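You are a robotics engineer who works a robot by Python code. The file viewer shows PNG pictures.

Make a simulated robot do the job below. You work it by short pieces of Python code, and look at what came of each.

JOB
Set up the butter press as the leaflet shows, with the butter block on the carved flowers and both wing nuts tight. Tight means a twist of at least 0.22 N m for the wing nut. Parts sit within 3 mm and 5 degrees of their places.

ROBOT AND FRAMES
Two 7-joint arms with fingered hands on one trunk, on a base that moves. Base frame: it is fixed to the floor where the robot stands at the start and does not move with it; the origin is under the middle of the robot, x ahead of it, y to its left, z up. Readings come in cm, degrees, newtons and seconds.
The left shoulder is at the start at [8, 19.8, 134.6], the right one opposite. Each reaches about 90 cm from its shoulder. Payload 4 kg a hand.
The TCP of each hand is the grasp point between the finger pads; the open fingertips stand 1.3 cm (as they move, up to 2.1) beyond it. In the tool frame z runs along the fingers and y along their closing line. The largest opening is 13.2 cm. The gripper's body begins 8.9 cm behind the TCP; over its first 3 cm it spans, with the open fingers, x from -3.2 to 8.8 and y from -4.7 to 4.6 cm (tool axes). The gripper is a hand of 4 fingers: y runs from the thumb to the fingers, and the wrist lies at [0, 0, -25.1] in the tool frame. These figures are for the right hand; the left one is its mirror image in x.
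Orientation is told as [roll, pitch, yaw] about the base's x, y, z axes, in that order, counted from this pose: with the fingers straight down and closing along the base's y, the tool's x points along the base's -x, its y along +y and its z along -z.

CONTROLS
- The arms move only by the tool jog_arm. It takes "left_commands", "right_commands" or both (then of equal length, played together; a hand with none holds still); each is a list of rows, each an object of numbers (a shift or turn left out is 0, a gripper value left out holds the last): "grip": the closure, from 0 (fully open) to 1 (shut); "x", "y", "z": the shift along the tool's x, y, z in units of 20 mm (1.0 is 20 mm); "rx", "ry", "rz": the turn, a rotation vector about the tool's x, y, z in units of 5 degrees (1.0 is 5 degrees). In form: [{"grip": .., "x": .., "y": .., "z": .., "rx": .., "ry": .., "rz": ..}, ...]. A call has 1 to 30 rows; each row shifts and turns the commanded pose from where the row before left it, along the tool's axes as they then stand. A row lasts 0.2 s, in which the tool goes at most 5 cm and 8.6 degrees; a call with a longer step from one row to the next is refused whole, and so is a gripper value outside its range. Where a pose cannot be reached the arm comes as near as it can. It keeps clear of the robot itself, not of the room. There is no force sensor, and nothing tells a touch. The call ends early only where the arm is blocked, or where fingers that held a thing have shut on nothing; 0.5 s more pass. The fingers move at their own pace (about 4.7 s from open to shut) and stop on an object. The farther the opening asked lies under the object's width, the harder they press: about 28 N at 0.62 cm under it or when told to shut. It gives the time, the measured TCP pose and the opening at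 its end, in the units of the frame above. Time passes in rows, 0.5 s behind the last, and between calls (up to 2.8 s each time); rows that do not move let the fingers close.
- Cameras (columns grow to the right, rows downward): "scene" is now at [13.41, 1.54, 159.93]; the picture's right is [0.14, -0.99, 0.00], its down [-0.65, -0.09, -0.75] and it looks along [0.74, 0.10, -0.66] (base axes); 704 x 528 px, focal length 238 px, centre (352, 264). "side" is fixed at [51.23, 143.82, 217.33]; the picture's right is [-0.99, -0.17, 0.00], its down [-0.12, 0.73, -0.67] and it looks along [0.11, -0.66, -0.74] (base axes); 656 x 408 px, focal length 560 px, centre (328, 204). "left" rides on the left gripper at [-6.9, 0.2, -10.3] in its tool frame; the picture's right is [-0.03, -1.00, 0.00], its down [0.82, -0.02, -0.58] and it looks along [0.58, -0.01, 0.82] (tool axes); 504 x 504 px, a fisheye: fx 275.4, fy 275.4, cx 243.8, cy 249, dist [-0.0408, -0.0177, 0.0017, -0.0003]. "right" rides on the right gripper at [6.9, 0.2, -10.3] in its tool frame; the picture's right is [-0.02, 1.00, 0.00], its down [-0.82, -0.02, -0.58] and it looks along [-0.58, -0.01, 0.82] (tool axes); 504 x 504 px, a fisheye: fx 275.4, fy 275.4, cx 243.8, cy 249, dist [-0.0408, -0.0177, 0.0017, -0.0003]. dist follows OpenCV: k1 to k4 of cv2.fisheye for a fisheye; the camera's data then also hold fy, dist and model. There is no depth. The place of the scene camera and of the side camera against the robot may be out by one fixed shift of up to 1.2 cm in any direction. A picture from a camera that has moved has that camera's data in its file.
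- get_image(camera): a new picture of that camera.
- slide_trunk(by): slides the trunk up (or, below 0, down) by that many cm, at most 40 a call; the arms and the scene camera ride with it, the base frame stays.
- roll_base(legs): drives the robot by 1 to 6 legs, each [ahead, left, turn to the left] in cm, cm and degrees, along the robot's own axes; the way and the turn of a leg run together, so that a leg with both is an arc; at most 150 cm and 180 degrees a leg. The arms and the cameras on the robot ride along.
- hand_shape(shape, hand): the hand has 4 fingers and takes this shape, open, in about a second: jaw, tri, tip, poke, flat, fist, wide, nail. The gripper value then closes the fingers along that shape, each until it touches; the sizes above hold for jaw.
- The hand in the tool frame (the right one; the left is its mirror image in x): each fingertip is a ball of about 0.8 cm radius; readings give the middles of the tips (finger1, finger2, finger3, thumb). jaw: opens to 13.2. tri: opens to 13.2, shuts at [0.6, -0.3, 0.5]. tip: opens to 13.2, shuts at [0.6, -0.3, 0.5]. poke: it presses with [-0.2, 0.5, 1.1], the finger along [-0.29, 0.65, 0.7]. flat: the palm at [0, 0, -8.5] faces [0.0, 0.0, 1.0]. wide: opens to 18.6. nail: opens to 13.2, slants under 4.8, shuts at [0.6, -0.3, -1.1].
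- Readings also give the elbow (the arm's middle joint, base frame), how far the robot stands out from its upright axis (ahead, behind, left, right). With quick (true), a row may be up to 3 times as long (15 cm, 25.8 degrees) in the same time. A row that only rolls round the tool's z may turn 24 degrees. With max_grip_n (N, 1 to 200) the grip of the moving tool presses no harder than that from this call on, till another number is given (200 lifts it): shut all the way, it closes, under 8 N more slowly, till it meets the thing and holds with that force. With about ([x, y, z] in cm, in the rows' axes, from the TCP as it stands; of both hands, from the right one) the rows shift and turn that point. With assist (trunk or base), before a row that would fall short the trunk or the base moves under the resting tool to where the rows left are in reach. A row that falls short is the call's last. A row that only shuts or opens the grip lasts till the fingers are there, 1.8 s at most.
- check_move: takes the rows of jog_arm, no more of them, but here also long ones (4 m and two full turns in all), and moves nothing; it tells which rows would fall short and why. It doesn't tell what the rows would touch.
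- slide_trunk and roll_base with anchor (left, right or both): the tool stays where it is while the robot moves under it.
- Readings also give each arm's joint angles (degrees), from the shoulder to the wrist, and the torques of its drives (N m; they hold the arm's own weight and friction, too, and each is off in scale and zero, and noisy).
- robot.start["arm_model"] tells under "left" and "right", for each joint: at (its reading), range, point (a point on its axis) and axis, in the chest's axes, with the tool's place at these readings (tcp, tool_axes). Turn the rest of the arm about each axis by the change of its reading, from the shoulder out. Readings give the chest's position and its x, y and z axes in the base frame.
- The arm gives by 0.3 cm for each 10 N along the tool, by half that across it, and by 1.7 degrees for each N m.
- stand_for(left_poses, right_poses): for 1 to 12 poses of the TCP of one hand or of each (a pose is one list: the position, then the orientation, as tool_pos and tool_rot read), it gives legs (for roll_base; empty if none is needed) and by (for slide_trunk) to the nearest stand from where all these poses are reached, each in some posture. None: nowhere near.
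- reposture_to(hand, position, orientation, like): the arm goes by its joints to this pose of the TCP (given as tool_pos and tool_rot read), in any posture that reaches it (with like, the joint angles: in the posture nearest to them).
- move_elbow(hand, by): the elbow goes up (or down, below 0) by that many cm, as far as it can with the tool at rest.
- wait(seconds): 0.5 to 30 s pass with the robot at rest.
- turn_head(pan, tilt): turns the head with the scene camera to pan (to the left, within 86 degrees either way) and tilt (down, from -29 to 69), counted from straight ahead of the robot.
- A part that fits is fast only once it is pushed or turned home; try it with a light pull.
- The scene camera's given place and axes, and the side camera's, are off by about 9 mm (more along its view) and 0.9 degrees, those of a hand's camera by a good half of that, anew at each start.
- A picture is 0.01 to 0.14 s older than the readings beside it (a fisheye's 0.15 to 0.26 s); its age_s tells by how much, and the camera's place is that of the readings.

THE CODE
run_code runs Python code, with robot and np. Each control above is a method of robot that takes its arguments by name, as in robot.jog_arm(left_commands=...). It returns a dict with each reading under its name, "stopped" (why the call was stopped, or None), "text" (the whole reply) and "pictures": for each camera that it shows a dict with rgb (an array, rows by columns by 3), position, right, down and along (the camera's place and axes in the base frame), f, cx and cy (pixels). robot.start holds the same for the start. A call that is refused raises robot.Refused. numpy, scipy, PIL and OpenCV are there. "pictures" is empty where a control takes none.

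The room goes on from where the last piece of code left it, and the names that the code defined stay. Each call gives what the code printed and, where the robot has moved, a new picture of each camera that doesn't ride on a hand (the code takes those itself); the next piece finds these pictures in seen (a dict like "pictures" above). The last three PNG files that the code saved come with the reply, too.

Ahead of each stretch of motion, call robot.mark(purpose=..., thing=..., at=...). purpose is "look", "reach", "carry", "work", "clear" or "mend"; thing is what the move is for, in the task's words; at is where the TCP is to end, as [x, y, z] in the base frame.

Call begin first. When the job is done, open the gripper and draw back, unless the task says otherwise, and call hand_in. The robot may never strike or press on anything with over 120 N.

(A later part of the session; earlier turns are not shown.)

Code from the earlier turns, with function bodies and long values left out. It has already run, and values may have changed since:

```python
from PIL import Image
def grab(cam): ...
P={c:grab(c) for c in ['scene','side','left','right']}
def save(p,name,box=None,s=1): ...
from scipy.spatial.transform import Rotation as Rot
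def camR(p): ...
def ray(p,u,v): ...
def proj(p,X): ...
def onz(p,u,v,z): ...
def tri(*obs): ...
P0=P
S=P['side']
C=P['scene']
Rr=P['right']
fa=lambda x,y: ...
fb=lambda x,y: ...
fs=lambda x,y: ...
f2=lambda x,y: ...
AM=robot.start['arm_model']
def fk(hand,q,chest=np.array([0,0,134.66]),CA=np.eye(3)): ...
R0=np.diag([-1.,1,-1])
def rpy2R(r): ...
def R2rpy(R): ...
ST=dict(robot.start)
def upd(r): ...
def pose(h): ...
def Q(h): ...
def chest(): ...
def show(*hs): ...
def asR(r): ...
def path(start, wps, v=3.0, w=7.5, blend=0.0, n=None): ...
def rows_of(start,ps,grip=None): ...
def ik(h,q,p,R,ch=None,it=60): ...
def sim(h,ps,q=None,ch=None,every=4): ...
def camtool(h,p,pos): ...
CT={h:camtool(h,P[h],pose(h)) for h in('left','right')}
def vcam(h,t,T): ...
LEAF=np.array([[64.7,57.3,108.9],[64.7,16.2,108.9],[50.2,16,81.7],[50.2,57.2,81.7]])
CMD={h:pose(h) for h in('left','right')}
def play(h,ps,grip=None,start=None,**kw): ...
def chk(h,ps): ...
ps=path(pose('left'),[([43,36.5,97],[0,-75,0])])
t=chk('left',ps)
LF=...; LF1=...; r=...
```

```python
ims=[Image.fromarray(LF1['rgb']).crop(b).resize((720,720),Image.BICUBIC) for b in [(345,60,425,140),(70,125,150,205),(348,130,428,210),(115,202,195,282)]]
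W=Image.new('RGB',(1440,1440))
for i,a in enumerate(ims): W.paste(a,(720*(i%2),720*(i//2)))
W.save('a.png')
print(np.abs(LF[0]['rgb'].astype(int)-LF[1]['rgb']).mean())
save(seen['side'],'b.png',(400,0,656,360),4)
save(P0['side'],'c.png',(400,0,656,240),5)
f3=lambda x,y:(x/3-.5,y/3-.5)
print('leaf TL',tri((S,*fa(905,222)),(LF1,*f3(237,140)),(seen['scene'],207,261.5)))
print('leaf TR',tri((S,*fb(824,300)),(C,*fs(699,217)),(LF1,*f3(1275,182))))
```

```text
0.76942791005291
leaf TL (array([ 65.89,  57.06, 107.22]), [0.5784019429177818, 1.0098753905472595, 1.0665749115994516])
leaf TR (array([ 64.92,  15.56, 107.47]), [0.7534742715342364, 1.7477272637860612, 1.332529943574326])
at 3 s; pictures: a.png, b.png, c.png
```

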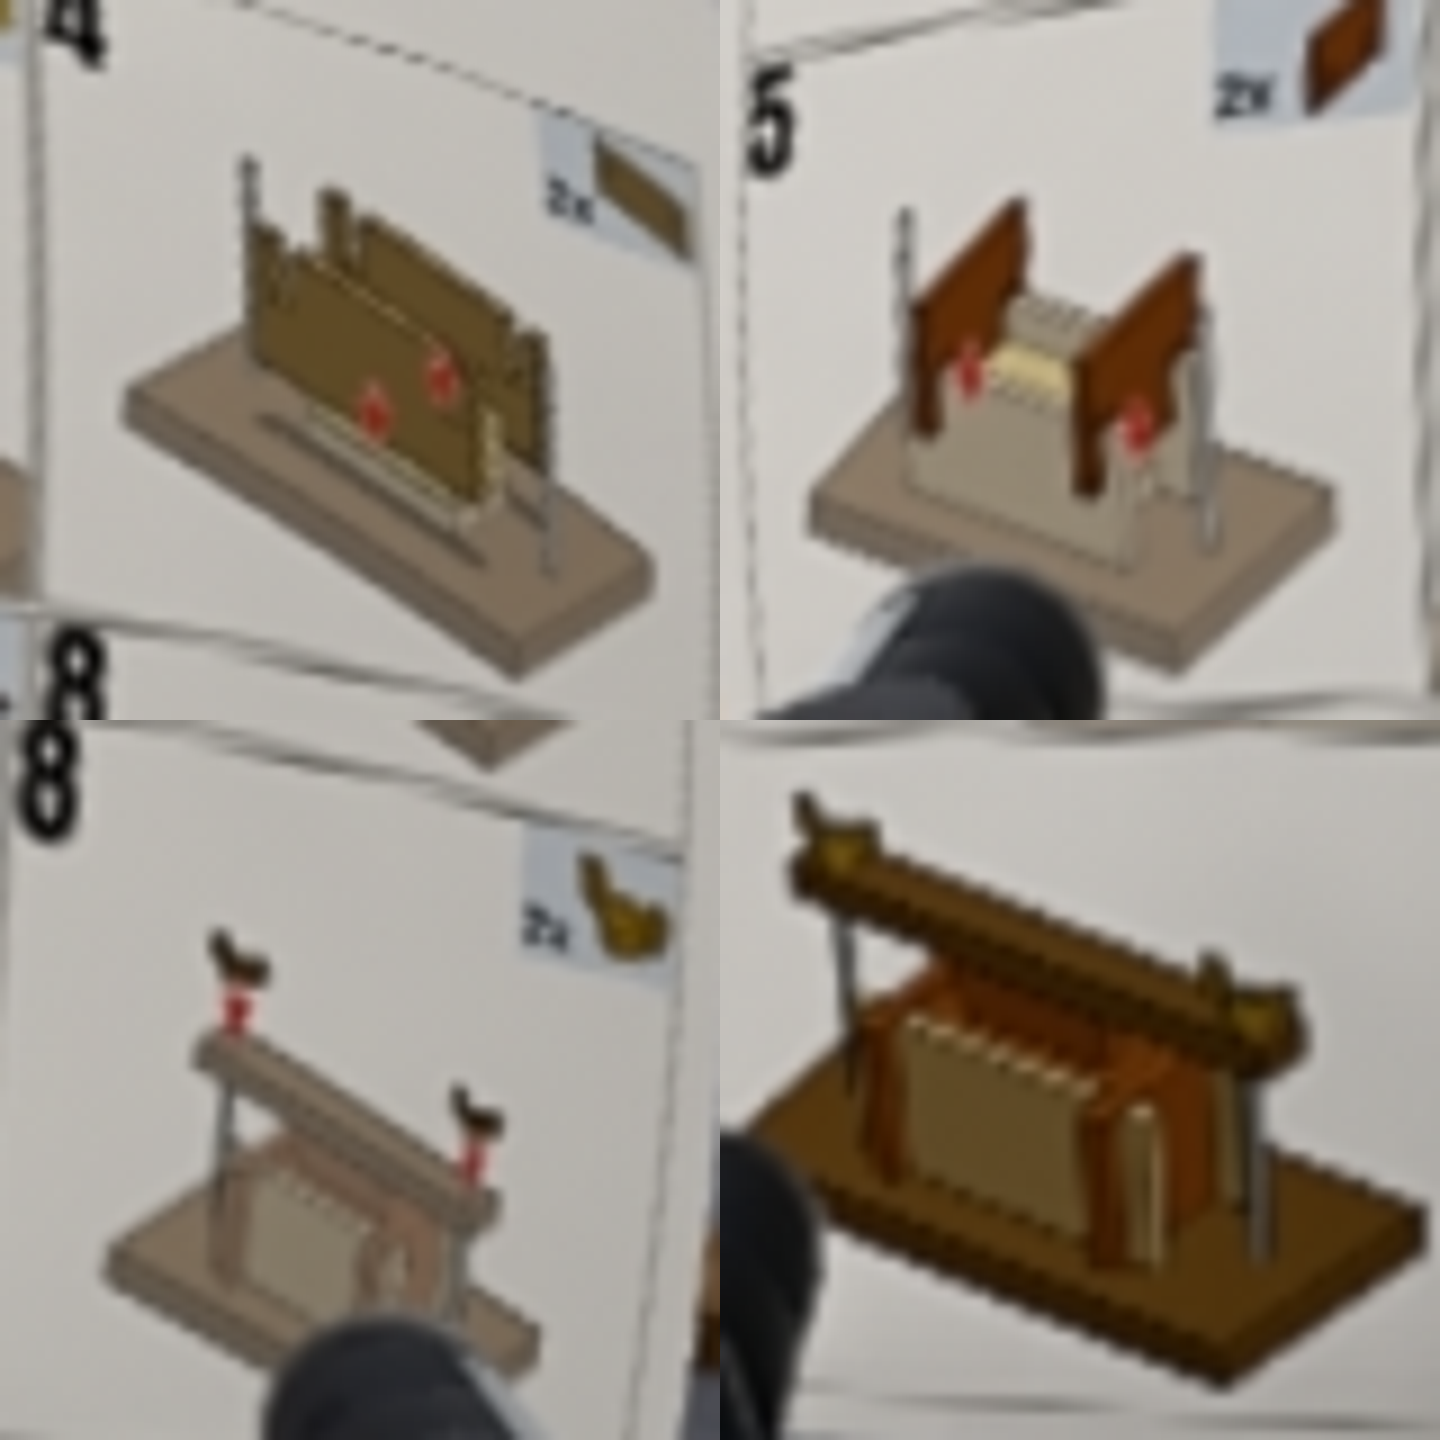

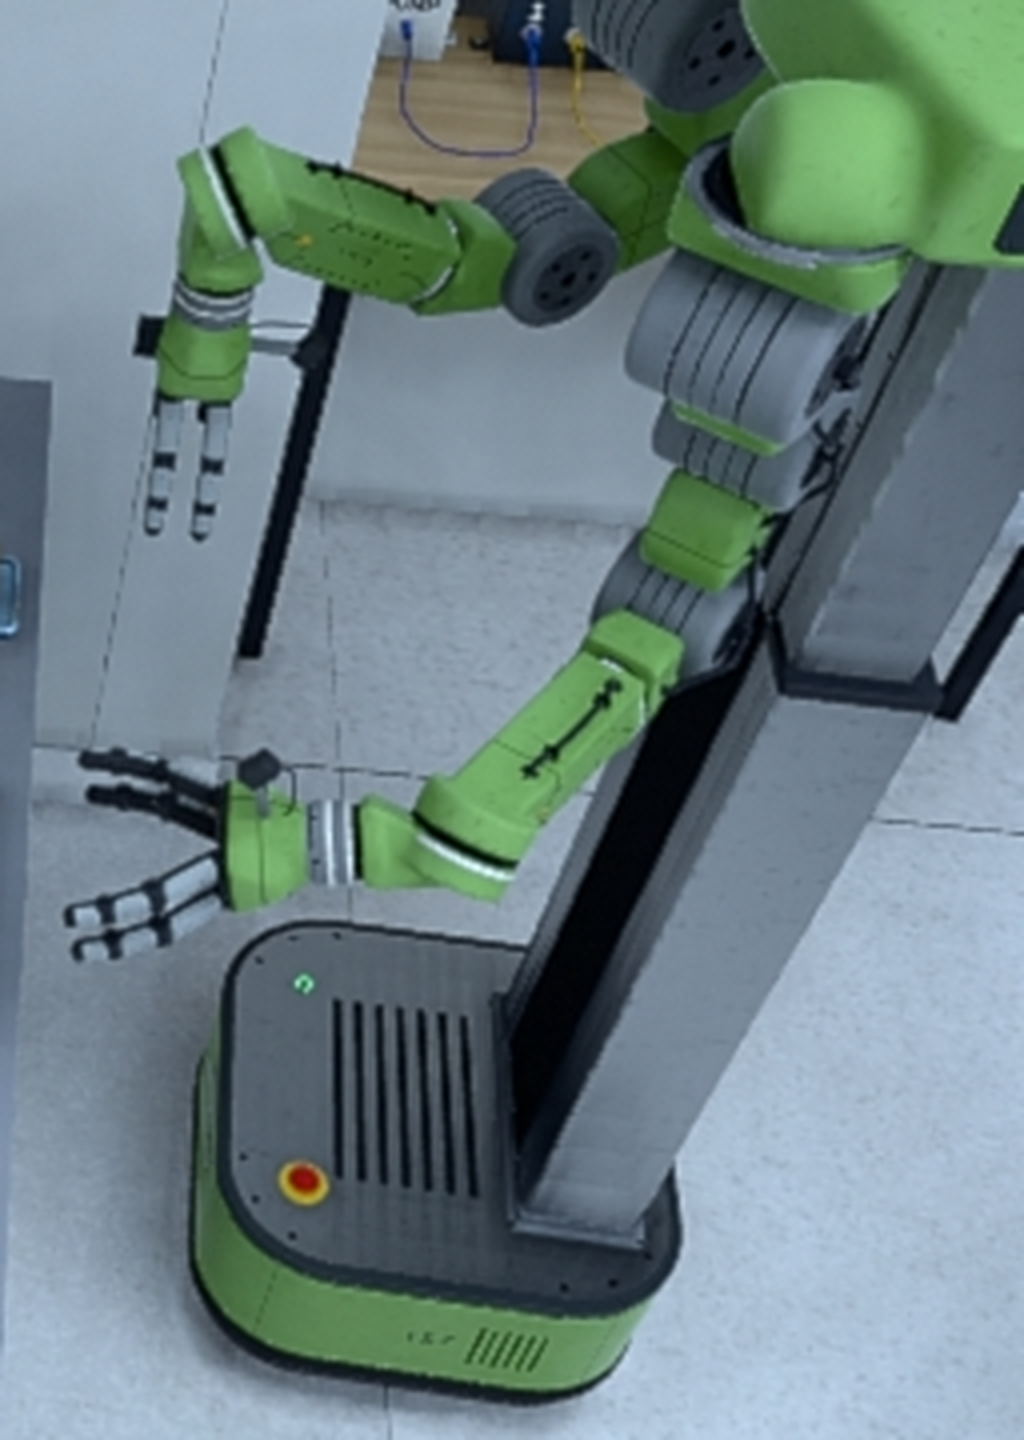

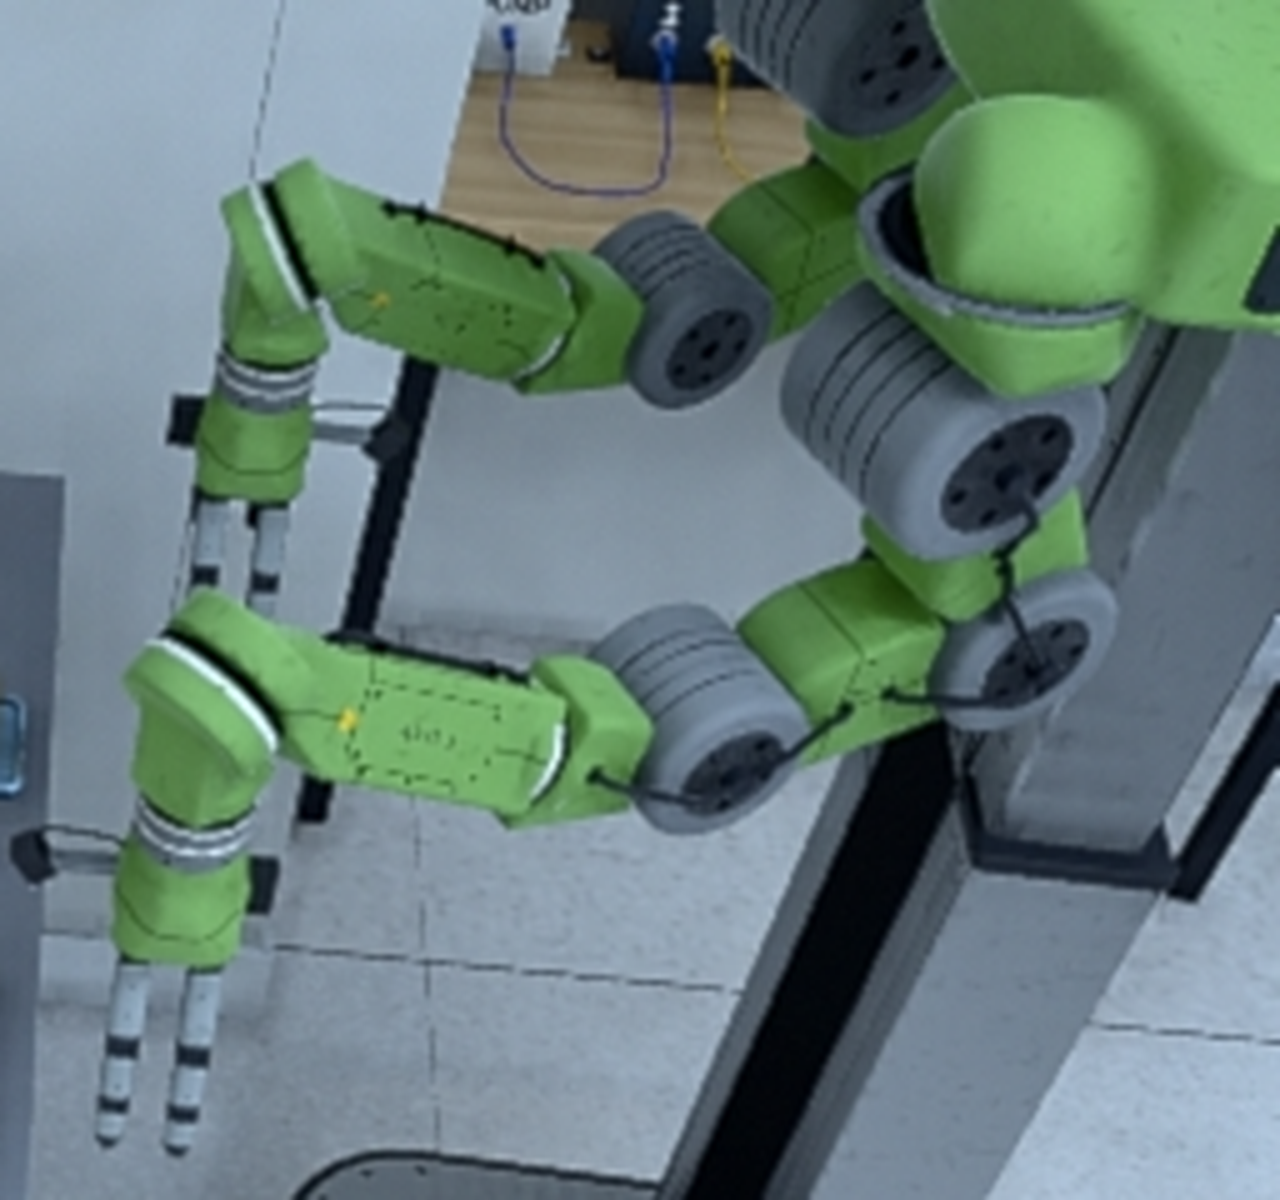

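```python
def leafdist(X):
    X=np.atleast_2d(X);a=np.array([50,81.5]);b=np.array([65.6,108]);d=b-a
    t=np.clip((X[...,[0,2]]-a)@d/(d@d),0,1);e=X[...,[0,2]]-(a+t[...,None]*d)
    dy=np.maximum(0,np.maximum(15.3-X[...,1],X[...,1]-57.3))
    return np.sqrt((e**2).sum(-1)+dy**2)
def clear(h,q,ch=None):
    t,T,pts,ax=fk(h,q,*(ch or chest()))
    seg=lambda a,b:a+np.linspace(0,1,10)[:,None]*(b-a)
    return min(leafdist(seg(pts[2],pts[3])).min()-6.5,leafdist(seg(pts[3],pts[4])).min()-5.5,leafdist(seg(pts[4],pts[5])).min()-4.8,leafdist(seg(pts[5],t-10*T[:,2])).min()-5.5)
A3=np.radians(np.arange(-20,112,3.))
def family(sh,wr):
    d=wr-sh;r=np.hypot(*d[:2]);hv=np.r_[d[:2]/r,0];dn=np.array([0,0,-1.])
    er=r-30.72*np.sin(A3);ez=-d[2]-30.72*np.cos(A3);D=np.hypot(er,ez)
    c=(D**2-16.79**2-17.18**2)/(2*16.79*17.18);ok=np.abs(c)<.985
    b=np.arccos(np.clip(c,-1,1));a1=np.arctan2(er,ez)-np.arctan2(17.18*np.sin(b),16.79+17.18*np.cos(b))
    j2=np.degrees(a1);j3=np.degrees(b)-12.2;j4=np.degrees(A3)+6.7-j2-j3
    ok&=(j2>-64)&(j2<122)&(j3<94)&(j4>4)&(j4<145)
    if not ok.any(): return -20,None
    V=lambda a:np.sin(a)[:,None]*hv+np.cos(a)[:,None]*dn
    p3=sh+16.79*V(a1[ok]);p4=wr-30.72*V(A3[ok]);p5=wr-20.7*V(A3[ok]+np.radians(6.7))
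    f=np.linspace(0,1,8)[:,None,None]
    cl=np.minimum.reduce([leafdist(p3+f*(p4-p3)).min(0)-6.5,leafdist(p4+f*(p5-p4)).min(0)-5.5,leafdist(p5+f*(wr-p5)).min(0)-4.8])
    i=cl.argmax();return cl[i],(round(cl.min(),1),np.degrees(A3[ok][[0,-1]]).round(0).tolist())
KL=[(58.3,65,83),(89,13,85.5),(80.5,58.3,85.5),(91,58.6,85.5),(81.2,40,85.5),(92,40.5,85.5),(69.4,68.7,83),(90.5,70.3,83),(91,23.6,99),(87,2,99)]
KR=[(57,-8,86),(57,4,86),(70,-4,83.5),(89,13,88),(92.5,12,92),(90,19,92)]
def ev(x,y,hd,z):
    Rz=Rot.from_euler('z',hd,degrees=True).as_matrix();o=[]
    for K,s in((KL,19.7),(KR,-19.8)):
        sh=np.array([x,y,z])+Rz@[7.8,s,0]
        o+=[family(sh,np.array(k)+[0,0,25.1]) for k in K]
    return o
res=[]
for x in range(30,52,4):
  for y in range(5,40,5):
    for hd in(-20,-10,0,10):
      for z in(138,142.5):
        res.append((min(a[0] for a in ev(x,y,hd,z)),x,y,hd,z))
res.sort(reverse=True)
for a in res[:8]:print(a)
for x in (34,38,42,46): print([a for a in res if a[1]==x][:3])
for st in [(42,18,0,142.5),(42,20,-10,142.5)]:
    for k,a in zip(KL+KR,ev(*st)):print(k,round(a[0],1),a[1])
```

```text
(np.float64(2.0273233455679254), 38, 25, 0, 142.5)
(np.float64(1.9095651604211321), 34, 25, -10, 142.5)
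(np.float64(1.8405356930706738), 42, 25, 10, 142.5)
(np.float64(1.7528234982511286), 38, 30, -10, 142.5)
(np.float64(1.5813647287822494), 34, 30, -20, 142.5)
(np.float64(1.513532807313954), 42, 20, 10, 142.5)
(np.float64(1.2916201324539207), 42, 30, 0, 142.5)
(np.float64(1.2811700043278673), 38, 35, -20, 142.5)
[(np.float64(1.9095651604211321), 34, 25, -10, 142.5), (np.float64(1.5813647287822494), 34, 30, -20, 142.5), (np.float64(1.2456680446979407), 34, 25, -20, 142.5)]
[(np.float64(2.0273233455679254), 38, 25, 0, 142.5), (np.float64(1.7528234982511286), 38, 30, -10, 142.5), (np.float64(1.2811700043278673), 38, 35, -20, 142.5)]
[(np.float64(1.8405356930706738), 42, 25, 10, 142.5), (np.float64(1.513532807313954), 42, 20, 10, 142.5), (np.float64(1.2916201324539207), 42, 30, 0, 142.5)]
[(np.float64(1.2744413452540977), 46, 30, 10, 142.5), (np.float64(1.1412375727078157), 46, 25, 10, 142.5), (np.float64(1.0775068629125961), 46, 30, 0, 142.5)]
(58.3, 65, 83) 4.3 (np.float64(3.1), [64.0, 88.0])
(89, 13, 85.5) 5.2 (np.float64(-1.5), [67.0, 85.0])
(80.5, 58.3, 85.5) 3.4 (np.float64(-4.4), [64.0, 91.0])
(91, 58.6, 85.5) 5.9 (np.float64(-1.2), [67.0, 85.0])
(81.2, 40, 85.5) 1.3 (np.float64(-3.6), [70.0, 91.0])
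(92, 40.5, 85.5) 5.2 (np.float64(-3.0), [67.0, 88.0])
(69.4, 68.7, 83) 0.2 (np.float64(-2.3), [64.0, 85.0])
(90.5, 70.3, 83) 7.3 (np.float64(4.1), [61.0, 70.0])
(91, 23.6, 99) 10.0 (np.float64(-0.1), [88.0, 109.0])
(87, 2, 99) 11.3 (np.float64(2.7), [85.0, 103.0])
(57, -8, 86) 18.5 (np.float64(18.3), [76.0, 79.0])
(57, 4, 86) 9.6 (np.float64(9.6), [76.0, 79.0])
(70, -4, 83.5) 14.0 (np.float64(13.9), [70.0, 85.0])
(89, 13, 88) 8.9 (np.float64(5.0), [70.0, 94.0])
(92.5, 12, 92) 11.4 (np.float64(6.8), [76.0, 97.0])
(90, 19, 92) 8.9 (np.float64(3.6), [76.0, 97.0])
(58.3, 65, 83) 3.7 (np.float64(2.5), [64.0, 88.0])
(89, 13, 85.5) 5.5 (np.float64(-2.6), [67.0, 88.0])
(80.5, 58.3, 85.5) 2.8 (np.float64(-4.2), [67.0, 91.0])
(91, 58.6, 85.5) 6.1 (np.float64(-2.5), [67.0, 88.0])
(81.2, 40, 85.5) 1.3 (np.float64(-3.6), [70.0, 91.0])
(92, 40.5, 85.5) 5.2 (np.float64(-4.4), [67.0, 91.0])
(69.4, 68.7, 83) 0.3 (np.float64(-3.4), [61.0, 88.0])
(90.5, 70.3, 83) 6.6 (np.float64(1.4), [64.0, 76.0])
(91, 23.6, 99) 8.9 (np.float64(-0.2), [91.0, 109.0])
(87, 2, 99) 11.6 (np.float64(1.2), [85.0, 106.0])
(57, -8, 86) 19.3 (np.float64(19.1), [79.0, 85.0])
(57, 4, 86) 9.6 (np.float64(9.6), [79.0, 82.0])
(70, -4, 83.5) 14.0 (np.float64(13.7), [64.0, 88.0])
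(89, 13, 88) 8.2 (np.float64(4.2), [70.0, 91.0])
(92.5, 12, 92) 10.8 (np.float64(6.5), [76.0, 94.0])
(90, 19, 92) 8.4 (np.float64(3.3), [76.0, 94.0])
at 3 s; pictures: none, as the robot has not moved
```

```python
def simc(h,q,start,wps,ch,label='',**kw):
    ps=path(start,wps,**kw);mc=99;me=0
    for p,R in ps:
        q,e=ik(h,q,p,R,ch);c=clear(h,q,ch);mc=min(mc,c);me=max(me,e)
    print('%-12s'%label,len(ps),'q',q.round(0),'maxerr %.2f minclear %.1f end %.1f'%(me,mc,c),'el',fk(h,q,*ch)[2][3].round(0))
    return q,ps[-1]
def Rx(a):return Rot.from_euler('x',a,degrees=True).as_matrix()
def Ry(a):return Rot.from_euler('y',a,degrees=True).as_matrix()
def Rz(a):return Rot.from_euler('z',a,degrees=True).as_matrix()
Y=lambda a:rpy2R([0,0,a])
ch0=(np.array([0,0,142.9]),np.eye(3));ch1=(np.array([38,24,142.9]),np.eye(3));sh=np.array([38,24,0])
p,R=pose('left');q,s=simc('left',Q('left'),(p+[0,0,8.4],R),[([19,43,101],Y(78.5))],ch0,'prep')
s=(s[0]+sh,s[1])
for lab,w in [('plate',[([58.3,65,83],Y(78.5))]),('toBase',[([58.3,66,105],Y(78.5)),([66,62,115],Y(60)),([82,40,115],Y(25)),([89,13,103],Y(-11))]),('down',[([89,13,85.5],Y(-11))]),('up',[([89,13,103],Y(-11))]),
  ('overLong',[([91,58,100],Y(0))]),('down',[([91,58,83.5],Y(0))]),('hand',[([91,58,98],Y(0)),([80,27,112],Rx(-45)@Y(90))]),
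  ('overLong2',[([81,58,102],Y(0))]),('down',[([80.5,58,83.5],Y(0))]),('hand',[([81,58,98],Y(0)),([80,27,112],Rx(-45)@Y(90))]),
  ('overS1',[([92,40,102],Y(0))]),('down',[([92,40,85.5],Y(0))]),('hand',[([91,40,98],Y(0)),([80,27,112],Rx(-45)@Y(-90))]),
  ('overS2',[([81,40,102],Y(0))]),('down',[([81,40,85.5],Y(0))]),('hand',[([81,40,98],Y(0)),([80,27,112],Rx(-45)@Y(-90))]),
  ]: q,s=simc('left',q,s,w,ch1,lab)
p,R=pose('right');q,s=simc('right',Q('right'),(p+[0,0,8.4],R),[([21,-32,104],Y(0))],ch0,'prep')
s=(s[0]+sh,s[1])
for lab,w in [('butter',[([57,-8,86],Y(0))]),('toBase',[([57,-8,100],Y(0)),([89,13,103],Y(79))]),('down',[([89,13,89],Y(79))]),('hand',[([89,13,103],Y(79)),([80,25,114],Rx(45)@Y(0))]),
  ('toBase',[([92,12,108],Y(79))]),('down',[([92,12,91],Y(79))]),('hand',[([92,12,103],Y(79)),([80,25,114],Rx(45)@Y(0))]),('toBase',[([90,19,108],Y(-11))]),('down',[([90,19,91],Y(-11))]),
  ('follower',[([90,19,105],Y(-11)),([75,0,105],Y(0)),([57,4,100],Y(0)),([57,4,86],Y(0))])]: q,s=simc('right',q,s,w,ch1,lab)
print('butter',tri((S,*fb(899,323)),(Rr,*f2(418,637)),(LF1,*f3(1441,637))),tri((S,*fb(1074,331)),(Rr,*f2(383,530))))
```

```text
prep         14 q [  64.  -57.   80.   86.   54. -140.  158.] maxerr 0.00 minclear 24.0 end 36.2 el [  6.  16. 120.]
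plate        7 q [  60.  -41.   48.   79.   32. -104.  141.] maxerr 0.00 minclear 2.2 end 2.2 el [ 43.  39. 114.]
toBase       31 q [ -35.   18.   61.   21.   42. -122.  157.] maxerr 7.06 minclear 2.3 end 12.6 el [ 64.  31. 127.]
down         6 q [-35.  30.  25.  20.  27. -90. 141.] maxerr 0.00 minclear 5.1 end 5.1 el [ 66.  30. 122.]
up           6 q [ -35.   18.   60.   21.   43. -123.  157.] maxerr 0.00 minclear 5.8 end 12.5 el [ 64.  31. 127.]
overLong     16 q [  18.   -0.   66.   36.   45. -127.  117.] maxerr 0.00 minclear 8.1 end 8.3 el [ 62.  49. 123.]
down         6 q [ 18.  11.  36.  32.  29. -95. 101.] maxerr 0.00 minclear 1.4 end 1.4 el [ 63.  49. 118.]
hand         18 q [   9.  -26.   95.    2.   92. -100.  172.] maxerr 18.27 minclear 2.1 end 4.5 el [ 55.  45. 125.]
overLong2    14 q [  22.  -22.   69.   66.   61. -149.  129.] maxerr 16.90 minclear 5.7 end 5.7 el [ 54.  47. 118.]
down         7 q [  22.  -10.   33.   67.   35. -109.  103.] maxerr 0.00 minclear -4.1 end -4.1 el [ 52.  46. 112.]
hand         18 q [   9.  -26.   95.    2.   92. -100.  172.] maxerr 18.27 minclear -2.4 end 4.5 el [ 55.  45. 125.]
overS1       14 q [  -5.   -5.   81.   24.   43. -124.  138.] maxerr 16.76 minclear 6.2 end 11.0 el [ 61.  42. 126.]
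down         6 q [ -5.   4.  52.  24.  29. -96. 123.] maxerr 0.00 minclear 3.0 end 3.0 el [ 63.  42. 120.]
hand         18 q [   2.  -42.   94.   57.   96. -132.   61.] maxerr 0.00 minclear 3.9 end 10.2 el [ 50.  44. 123.]
overS2       14 q [  -6.  -40.   95.   49.   48. -131.  143.] maxerr 0.00 minclear 9.4 end 9.4 el [ 51.  43. 123.]
down         6 q [  -6.  -28.   66.   46.   32. -102.  128.] maxerr 0.00 minclear -0.6 end -0.6 el [ 51.  43. 117.]
hand         18 q [   2.  -39.   89.   62.   98. -135.   65.] maxerr 0.00 minclear 1.2 end 9.4 el [ 50.  44. 122.]
prep         12 q [  43.  -61.   62.  117.   74. -164.  -58.] maxerr 0.00 minclear 30.9 end 57.4 el [ -0. -13. 118.]
butter       7 q [  48.  -34.    6.  122.   38. -115.  -99.] maxerr 0.01 minclear 16.3 end 16.3 el [ 36.  15. 113.]
toBase       18 q [ -12.    2.   44.   71.   73. -162.  -85.] maxerr 0.01 minclear 6.6 end 6.6 el [ 61.   7. 117.]
down         5 q [ -12.   13.    9.   78.   44. -125. -114.] maxerr 0.00 minclear 2.0 end 2.0 el [ 59.   7. 112.]
hand         17 q [  -5.  -38.   91.   62.   94. -131.  -21.] maxerr 0.01 minclear 2.5 end 13.0 el [ 51.   5. 122.]
toBase       12 q [ -10.    5.   58.   54.   74. -164.  -85.] maxerr 0.00 minclear 9.7 end 9.7 el [ 64.   7. 122.]
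down         6 q [ -10.   15.   15.   70.   44. -125. -115.] maxerr 0.00 minclear 3.8 end 3.8 el [ 62.   7. 114.]
hand         16 q [  -5.  -38.   90.   63.   94. -131.  -21.] maxerr 0.00 minclear 4.4 end 12.9 el [ 51.   5. 122.]
toBase       7 q [ -19.   -1.   77.   35.   57. -144.   -3.] maxerr 0.00 minclear 12.4 end 12.4 el [ 62.  10. 126.]
down         6 q [ -19.    3.   47.   43.   38. -114.  -23.] maxerr 0.00 minclear 3.4 end 3.4 el [ 61.   9. 118.]
follower     24 q [   1.  -51.   19.  120.   33. -105.  -58.] maxerr 0.00 minclear 4.6 end 5.9 el [ 27.   4. 116.]
butter (array([62.38, -8.52, 85.43]), [0.35593159970922283, 0.3198081733959505, 0.45170529918085]) (array([51.93, -9.44, 86.  ]), [0.24155972183924715, 0.2423436690654001])
at 3 s; pictures: none, as the robot has not moved
```

```python
robot.mark(purpose='reach',thing='carved plate',at=[57,67,101])
upd(robot.slide_trunk(by=8.3));show();print(ST['trunk travel left (down, up)'])
for w in [[([28,-30,104],Y(0)),([19,-32,98],Y(0)),([19,-32,85],Y(0))],[([28,-25,104],Y(0)),([19,-20,98],Y(0)),([19,-20,85],Y(0))]]:
    print(chk('right',path(pose('right'),w)))
print(chk('left',path(pose('left'),[([19,43,101],Y(78.5)),([20.3,41,83],Y(78.5))])))
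```

```text
left [42.83, 36.47, 105.32] [0.3, -75.0, -0.5] w 13.17 q [58.0, -38.5, 24.8, 109.2, 89.5, -72.1, 35.0] el [2.21, 10.35, 112.39] 
   tq [-0.3, 0.13, 7.35, 7.21, 0.85, 0.45, -0.04] tips [[-1.83, 7.36, 0.47], [1.75, 7.36, 0.46], [1.81, -7.33, 0.51], [-1.86, -7.37, 0.48]]
right [38.73, -2.83, 109.56] [0.0, 0.0, 0.0] w 13.2 q [-28.8, -36.1, 94.9, 59.0, 73.1, -162.8, 12.0] el [13.5, -16.42, 123.84] 
   tq [0.8, 6.76, 11.52, 5.51, 0.07, -0.02, 0.0] tips [[1.77, 7.39, 0.48], [-1.75, 7.43, 0.46], [-1.82, -7.44, 0.48], [1.83, -7.43, 0.55]]
t 4.7 chest [0.03, -0.11, 142.88] base [-0.33, 0.19, 0.4]
[-83.9, 0.1]
right hand would fall short: row 8, 9, 10, 11, 12, 13, 14 (row 8: the arm would meet the robot's body; short by 2.9 cm and 0.0 degrees; no clear posture reaches the last pose from here; it does with the base 10.0 cm ahead and 0.0 to the left; it does with the tool turned by [0.0, 15.0, 0.0] degrees about the base axes; with assist the robot looks for a place from which the rows are in reach)
right fingertips at the last pose, as now bent (base frame): [[17.2, -24.7, 84.6], [20.8, -24.7, 84.6], [20.8, -39.5, 84.6], [17.2, -39.5, 84.6]]
right hand would fall short: row 8, 9 (row 8: the arm would meet the robot's body; short by 2.0 cm and 0.0 degrees; another posture of the arm reaches the last pose; with assist the robot looks for a place from which the rows are in reach)
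right fingertips at the last pose, as now bent (base frame): [[17.2, -12.6, 84.6], [20.8, -12.6, 84.6], [20.8, -27.4, 84.6], [17.2, -27.4, 84.6]]
every row is in reach
left fingertips at the last pose, as now bent (base frame): [[13.4, 44.2, 82.7], [12.7, 40.6, 82.7], [27.2, 37.7, 82.6], [27.9, 41.2, 82.6]]
at 5 s; pictures: scene, side
```

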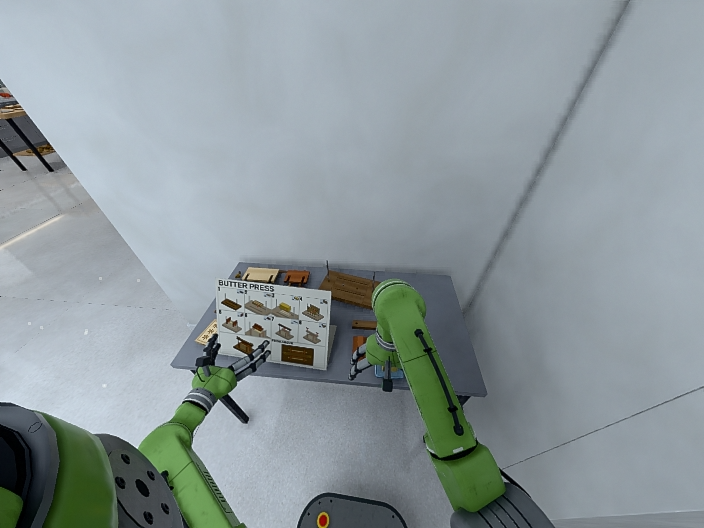

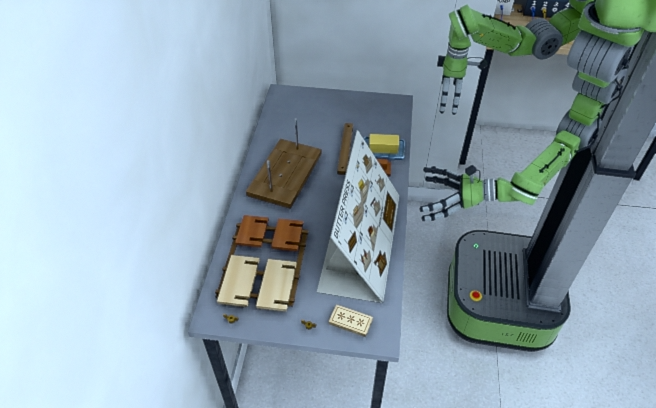

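```python
V={'R0':P0['right'],'L0':P0['left'],'L1':LF1,'S':S}
def snap(cam,name=None,n=3):
    a=[grab(cam) for i in range(n)];p=dict(a[-1]);p['rgb']=np.mean([b['rgb'] for b in a],0).round().astype(np.uint8);p['cam']=cam
    if cam in('left','right'): p['tcp']=pose(cam);p['tips']=np.array(ST[cam+'_fingertips'])
    if name: V[name]=p
    return p
snap('right','R1');snap('left','L2')
for st in [(34,25,-10),(35,24,-6),(34,24,-8)]:
    print('==',st)
    T=lambda p:Rz(-st[2])@(np.array(p)-[st[0],st[1],0])
    for w in [[(T([66,-6,104]),Y(-st[2])),(T([57,-7.5,98]),Y(-st[2])),(T([57,-7.5,84]),Y(-st[2]))],[(T([66,0,104]),Y(-st[2])),(T([57,4,98]),Y(-st[2])),(T([57,4,85]),Y(-st[2]))]]:
        print(chk('right',path(pose('right'),w)).split('\n')[0])
    print(chk('left',path(pose('left'),[(T([56,66,101]),Y(78.5-st[2])),(T([58.3,65,82.5]),Y(78.5-st[2]))])).split('\n')[0])
```

```text
== (34, 25, -10)
right hand would fall short: row 8, 9, 10, 11, 12 (row 8: the arm would meet the robot's body; short by 2.6 cm and 1.0 degrees; another posture of the arm reaches the last pose; with assist the robot looks for a place from which the rows are in reach)
every row is in reach
every row is in reach
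== (35, 24, -6)
right hand would fall short: row 8, 9, 10, 11, 12 (row 8: the arm would meet the robot's body; short by 2.8 cm and 1.0 degrees; another posture of the arm reaches the last pose; with assist the robot looks for a place from which the rows are in reach)
every row is in reach
every row is in reach
== (34, 24, -8)
right hand would fall short: row 8, 9, 10, 11, 12 (row 8: the arm would meet the robot's body; short by 1.9 cm and 1.0 degrees; another posture of the arm reaches the last pose; with assist the robot looks for a place from which the rows are in reach)
every row is in reach
every row is in reach
at 5 s; pictures: scene, side
```

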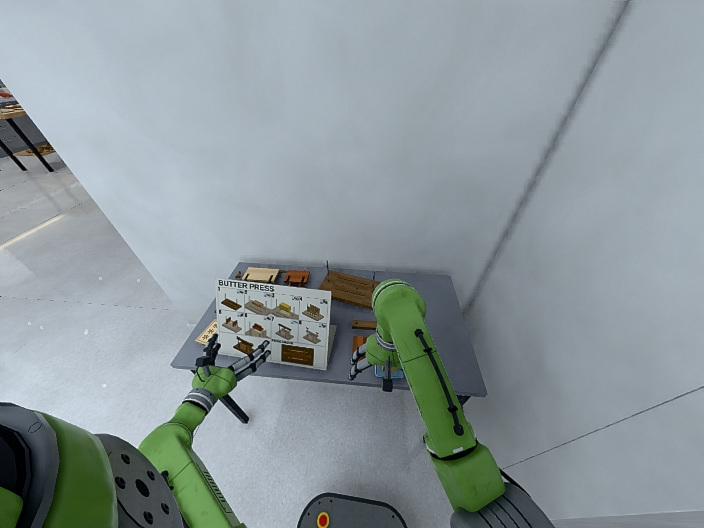

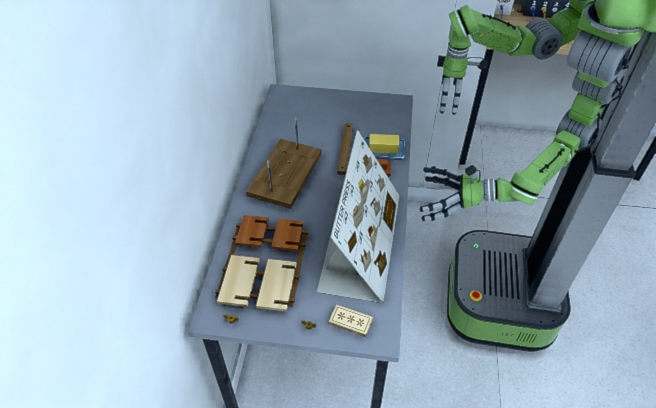

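```python
for st in [(34,25,-10),(34,24,-8),(33,24,-10)]:
    print('==',st)
    T=lambda p:Rz(-st[2])@(np.array(p)-[st[0],st[1],0])
    for w in [[(T([66,-6,99]),Y(-st[2])),(T([59,-7.5,91]),Y(-st[2])),(T([57,-7.5,84]),Y(-st[2]))],[(T([63,-4,98]),Y(-st[2])),(T([57,-7.5,90]),Y(-st[2])),(T([57,-7.5,84]),Y(-st[2]))]]:
        ps=path(pose('right'),w);print(chk('right',ps).split('\n')[0]);sim('right',ps,every=3)
```

```text
== (34, 25, -10)
every row is in reach
0 [ 39.  -5. 108.] [0. 0. 1.] q [ -25.  -38.   91.   65.   73. -163.    7.] e0.00 el [ 13. -18. 122.] wr [ 39.  -5. 133.]
3 [ 38. -13. 105.] [0. 0. 5.] q [ -13.  -40.   77.   81.   73. -163.   -9.] e0.00 el [ 10. -19. 119.] wr [ 38. -13. 130.]
6 [ 37. -21. 101.] [0. 0. 8.] q [   2.  -35.   59.   93.   72. -161.  -28.] e0.00 el [  9. -20. 115.] wr [ 37. -21. 126.]
9 [ 35. -26.  96.] [ 0.  0. 10.] q [  13.  -28.   36.  106.   64. -152.  -49.] e0.00 el [  6. -20. 112.] wr [ 35. -26. 121.]
12 [ 30. -28.  89.] [ 0.  0. 10.] q [  20.  -27.   17.  114.   48. -131.  -72.] e0.00 el [  1. -18. 111.] wr [ 30. -28. 115.]
14 [ 28. -28.  84.] [ 0.  0. 10.] q [  22.  -26.    9.  111.   38. -115.  -83.] e0.00 el [ -0. -17. 111.] wr [ 28. -28. 109.]
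every row is in reach
0 [ 38.  -5. 108.] [0. 0. 1.] q [ -26.  -39.   91.   66.   73. -162.    7.] e0.00 el [ 12. -18. 122.] wr [ 38.  -5. 133.]
3 [ 36. -13. 104.] [0. 0. 5.] q [ -14.  -43.   75.   85.   72. -161.   -9.] e0.00 el [  8. -20. 118.] wr [ 36. -13. 129.]
6 [ 34. -20. 100.] [0. 0. 8.] q [   1.  -39.   55.  100.   69. -158.  -30.] e0.00 el [  5. -20. 115.] wr [ 34. -20. 125.]
9 [ 31. -26.  94.] [ 0.  0. 10.] q [  14.  -32.   30.  113.   58. -145.  -56.] e0.00 el [  2. -19. 112.] wr [ 31. -26. 119.]
12 [ 28. -28.  87.] [ 0.  0. 10.] q [  22.  -28.   13.  114.   42. -123.  -79.] e0.00 el [ -0. -17. 111.] wr [ 28. -28. 112.]
13 [ 28. -28.  84.] [ 0.  0. 10.] q [  22.  -26.   10.  110.   38. -115.  -83.] e0.00 el [ -0. -17. 111.] wr [ 28. -28. 109.]
== (34, 24, -8)
every row is in reach
0 [ 38.  -5. 108.] [0. 0. 1.] q [ -25.  -38.   91.   65.   73. -163.    8.] e0.00 el [ 12. -18. 122.] wr [ 38.  -5. 133.]
3 [ 37. -13. 105.] [0. 0. 4.] q [ -13.  -42.   78.   82.   73. -162.   -8.] e0.00 el [  9. -20. 119.] wr [ 37. -13. 130.]
6 [ 36. -21. 101.] [0. 0. 6.] q [   2.  -37.   60.   94.   71. -161.  -27.] e0.00 el [  8. -20. 115.] wr [ 36. -21. 126.]
9 [ 34. -26.  96.] [0. 0. 8.] q [  13.  -30.   37.  108.   64. -152.  -48.] e0.00 el [  5. -19. 112.] wr [ 34. -26. 121.]
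12 [ 29. -28.  90.] [0. 0. 8.] q [  21.  -29.   16.  116.   47. -130.  -71.] e0.00 el [  0. -17. 111.] wr [ 29. -28. 115.]
14 [ 27. -28.  84.] [0. 0. 8.] q [  23.  -27.    9.  112.   38. -114.  -83.] e0.00 el [ -1. -16. 111.] wr [ 27. -28. 109.]
every row is in reach
0 [ 38.  -5. 108.] [0. 0. 1.] q [ -26.  -39.   91.   66.   73. -162.    8.] e0.00 el [ 12. -18. 122.] wr [ 38.  -5. 133.]
3 [ 36. -13. 104.] [0. 0. 4.] q [ -14.  -44.   76.   86.   71. -161.   -8.] e0.00 el [  8. -20. 118.] wr [ 36. -13. 129.]
6 [ 34. -20. 100.] [0. 0. 7.] q [   1.  -40.   55.  102.   68. -157.  -29.] e0.00 el [  5. -20. 115.] wr [ 34. -20. 125.]
9 [ 30. -26.  94.] [0. 0. 8.] q [  14.  -34.   30.  115.   57. -144.  -55.] e0.00 el [  1. -18. 112.] wr [ 30. -26. 119.]
12 [ 27. -28.  87.] [0. 0. 8.] q [  23.  -30.   13.  115.   42. -122.  -79.] e0.00 el [ -1. -16. 111.] wr [ 27. -28. 112.]
13 [ 27. -28.  84.] [0. 0. 8.] q [  23.  -28.   10.  112.   38. -114.  -83.] e0.00 el [ -1. -16. 111.] wr [ 27. -28. 109.]
== (33, 24, -10)
every row is in reach
0 [ 39.  -5. 108.] [0. 0. 1.] q [ -25.  -38.   91.   65.   73. -163.    7.] e0.00 el [ 13. -18. 122.] wr [ 39.  -5. 133.]
3 [ 38. -13. 104.] [0. 0. 5.] q [ -12.  -39.   75.   81.   73. -162.  -10.] e0.00 el [ 10. -19. 118.] wr [ 38. -13. 129.]
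6 [ 38. -21. 100.] [0. 0. 9.] q [   3.  -32.   56.   93.   71. -160.  -31.] e0.00 el [  9. -20. 115.] wr [ 38. -21. 125.]
9 [ 34. -25.  94.] [ 0.  0. 10.] q [  12.  -27.   31.  108.   59. -146.  -53.] e0.00 el [  5. -19. 111.] wr [ 34. -25. 120.]
12 [ 30. -27.  87.] [ 0.  0. 10.] q [  17.  -27.   14.  112.   43. -123.  -74.] e0.00 el [  1. -18. 111.] wr [ 30. -27. 112.]
13 [ 29. -27.  84.] [ 0.  0. 10.] q [  18.  -26.   10.  109.   38. -115.  -80.] e0.00 el [ -0. -17. 111.] wr [ 29. -27. 109.]
every row is in reach
0 [ 38.  -5. 108.] [0. 0. 1.] q [ -26.  -38.   91.   65.   73. -162.    7.] e0.00 el [ 12. -18. 122.] wr [ 38.  -5. 133.]
3 [ 37. -12. 104.] [0. 0. 5.] q [ -15.  -42.   75.   84.   71. -161.   -9.] e0.00 el [  9. -20. 118.] wr [ 37. -12. 129.]
6 [ 35. -20. 100.] [0. 0. 9.] q [  -1.  -37.   54.   99.   68. -157.  -30.] e0.00 el [  6. -20. 115.] wr [ 35. -20. 125.]
9 [ 32. -25.  94.] [ 0.  0. 10.] q [  11.  -32.   31.  112.   57. -144.  -54.] e0.00 el [  3. -19. 112.] wr [ 32. -25. 119.]
12 [ 29. -27.  87.] [ 0.  0. 10.] q [  18.  -28.   15.  112.   42. -122.  -76.] e0.00 el [ -0. -17. 111.] wr [ 29. -27. 112.]
13 [ 29. -27.  84.] [ 0.  0. 10.] q [  18.  -27.   12.  109.   38. -115.  -80.] e0.00 el [ -0. -17. 111.] wr [ 29. -27. 109.]
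at 5 s; pictures: scene, side
```

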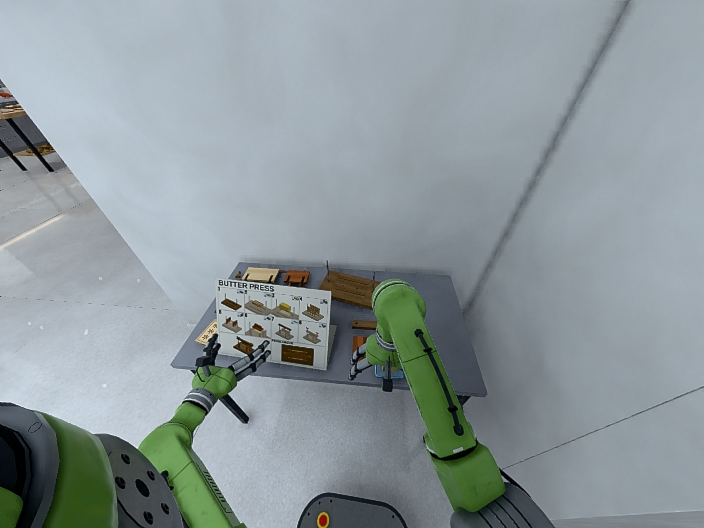

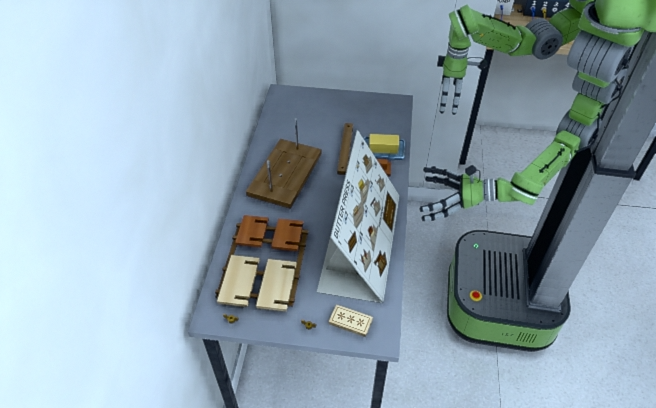

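```python
def play2(wl,wr,gl=None,gr=None,check=True,v=3.0,blend=1.5,**kw):
    sl,sr=pose('left'),pose('right')
    n=max(len(path(sl,wl,v=v)),len(path(sr,wr,v=v)))
    pl,pr=path(sl,wl,n=n,v=v,blend=blend),path(sr,wr,n=n,v=v,blend=blend)
    a,b=rows_of(sl,pl,gl),rows_of(sr,pr,gr)
    if check:
        t=robot.check_move(left_commands=a,right_commands=b)['text']
        if not t.startswith('every'): print(t);raise RuntimeError('check')
    r=upd(robot.jog_arm(left_commands=a,right_commands=b,**kw))
    for h,ps in(('left',pl),('right',pr)):
        CMD[h]=ps[-1];p,R=pose(h);print(h,'err',(p-ps[-1][0]).round(2),np.degrees(Rot.from_matrix(R@ps[-1][1].T).as_rotvec()).round(2))
    return r
st=(34.5,24.5,-9);T=lambda p:Rz(-st[2])@(np.array(p)-[st[0],st[1],0])
robot.mark(purpose='reach',thing='carved plate',at=[56.5,67.5,100])
r=play2([(T([56.5,67.5,100]),Y(78.5+9))],[(T([63,-5,99]),Y(9))])
show()
if not r['stopped']:
    snap('right','R2')
    r=upd(robot.roll_base(legs=[[32.5,27.1,-9]]));show()
    save(snap('left','L3'),'l.png',s=2);save(snap('right','R3'),'r.png',s=2)
```

```text
right hand would fall short: row 14 (row 14: the arm would meet the robot's body; short by 0.7 cm and 0.0 degrees; another posture of the arm reaches the last pose; with assist the robot looks for a place from which the rows are in reach)
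left fingertips at the last pose, as now bent (base frame): [[7.7, 47.9, 99.7], [7.5, 44.3, 99.7], [22.3, 43.7, 99.7], [22.5, 47.3, 99.7]]
right fingertips at the last pose, as now bent (base frame): [[29.8, -17.7, 98.7], [33.4, -17.1, 98.7], [35.7, -31.8, 98.7], [32.1, -32.3, 98.7]]
Traceback (most recent call last):
  File "code13", line 16, in <module>
    r=play2([(T([56.5,67.5,100]),Y(78.5+9))],[(T([63,-5,99]),Y(9))])
  File "code13", line 9, in play2
    if not t.startswith('every'): print(t);raise RuntimeError('check')
                                           ^^^^^^^^^^^^^^^^^^^^^^^^^^^
RuntimeError: check
at 5 s; pictures: scene, side
```

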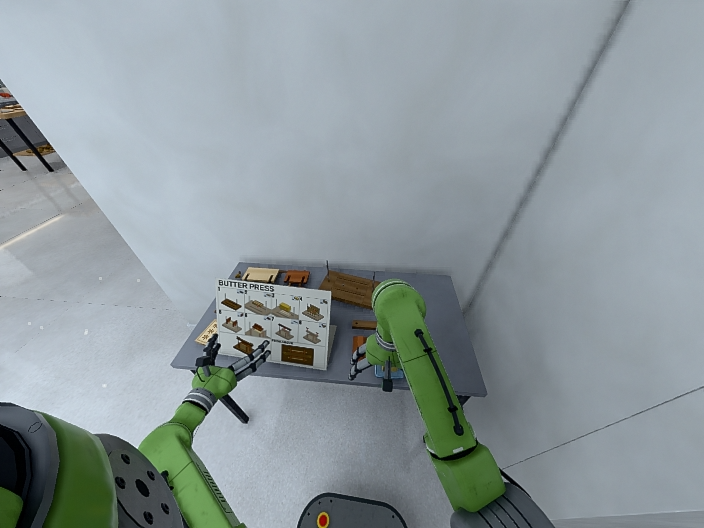

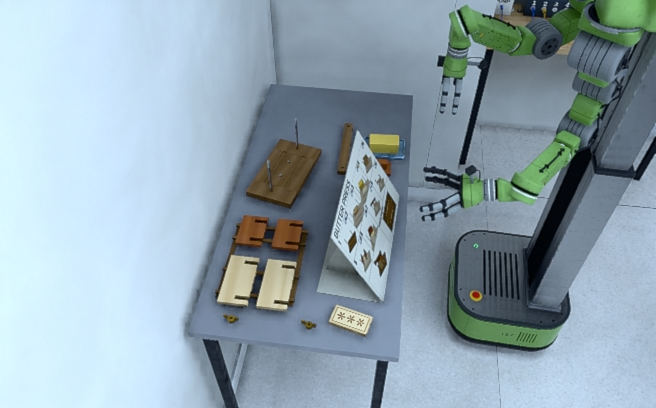

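```python
r=play2([(T([56.5,67.5,100]),Y(78.5+9))],[(T([64,-5,97]),Y(9))])
show()
if not r['stopped']:
    snap('right','R2')
    r=upd(robot.roll_base(legs=[[32.5,27.1,-9]]));show()
    save(snap('left','L3'),'l.png',s=2);save(snap('right','R3'),'r.png',s=2)
```

```text
STOPPED: stopped in row 15 (right hand): the arm was blocked (arm near the robot's body); the commanded pose is now the measured one
left err [ 3.11 -1.19  0.68] [ 6.38 -6.67 -8.55]
right err [0.56 2.34 1.53] [ 0.3   0.04 -0.9 ]
left [18.11, 44.72, 100.68] [-5.9, -7.1, 79.3] w 13.17 q [72.8, -54.1, 67.5, 98.6, 53.3, -131.5, 145.8] el [6.24, 13.86, 117.54] 
   tq [-0.23, 1.7, 9.46, 6.61, 0.08, 0.27, -0.14] tips [[-1.83, 7.36, 0.47], [1.75, 7.36, 0.46], [1.81, -7.33, 0.51], [-1.86, -7.37, 0.48]]
right [34.31, -22.18, 98.53] [0.3, 0.0, 8.1] w 13.2 q [5.5, -41.9, 58.1, 96.7, 61.0, -148.5, -42.8] el [4.86, -19.8, 115.32] 
   tq [0.38, 3.76, 8.6, 5.86, 0.02, -0.07, 0.03] tips [[1.77, 7.39, 0.48], [-1.75, 7.43, 0.46], [-1.82, -7.44, 0.48], [1.83, -7.43, 0.55]]
t 8.0 chest [-0.01, 0.06, 142.8] base [-0.33, 0.19, 0.4]
at 8 s; pictures: scene, side
```

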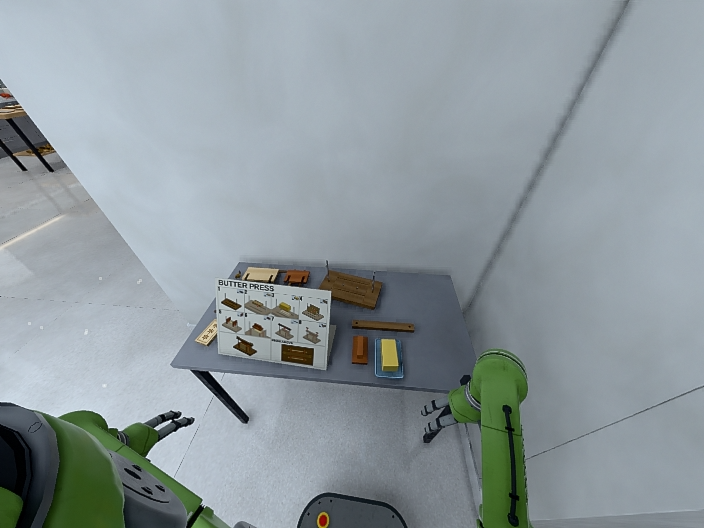

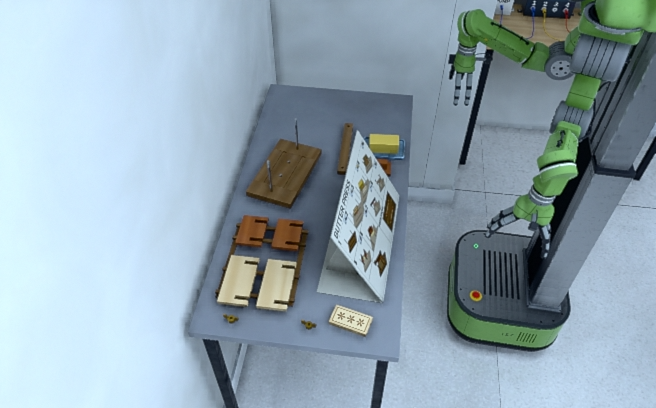

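```python
def go(h,wps,grip=None,v=3.0,w=7.5,blend=1.5,check=True,n=None,**kw):
    ps=path(pose(h),wps,v=v,w=w,blend=blend,n=n)
    if check and len(ps)<=30:
        t=chk(h,ps)
        if not t.startswith('every'): print(t);raise RuntimeError('check')
    return play(h,ps,grip,**kw)
snap('scene','C1')
r=go('left',[(T([56.5,67.5,99.5]),Y(78.5+9))])
if not r['stopped']:
    snap('right','R2')
    r=upd(robot.roll_base(legs=[[32.5,27.1,-9]]));show()
    save(snap('left','L3'),'l.png',s=2);save(snap('right','R3'),'r.png',s=2)
```

```text
left err [-0.01  0.13  0.05] [-0.1  0.1  0.2]
left [57.03, 67.28, 99.47] [0.3, 0.1, 78.3] w 13.17 q [74.9, -50.7, 74.6, 85.0, 54.0, -140.1, 156.7] el [44.26, 40.15, 118.42] 
   tq [-0.3, 2.56, 10.78, 6.21, 0.03, -0.06, -0.08] tips [[-1.83, 7.36, 0.47], [1.75, 7.36, 0.46], [1.81, -7.33, 0.51], [-1.86, -7.37, 0.48]]
right [64.92, -2.9, 98.56] [0.4, 0.1, -1.3] w 13.2 q [5.5, -41.9, 58.1, 96.6, 61.0, -148.5, -42.8] el [36.46, 4.38, 115.26] 
   tq [0.47, 2.72, 8.59, 5.98, -0.03, -0.02, 0.04] tips [[1.77, 7.39, 0.48], [-1.75, 7.43, 0.46], [-1.82, -7.44, 0.48], [1.83, -7.43, 0.55]]
t 12.1 chest [34.7, 24.6, 142.76] base [34.82, 24.39, -9.6]
at 12 s; pictures: scene, side, l.png, r.png
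```

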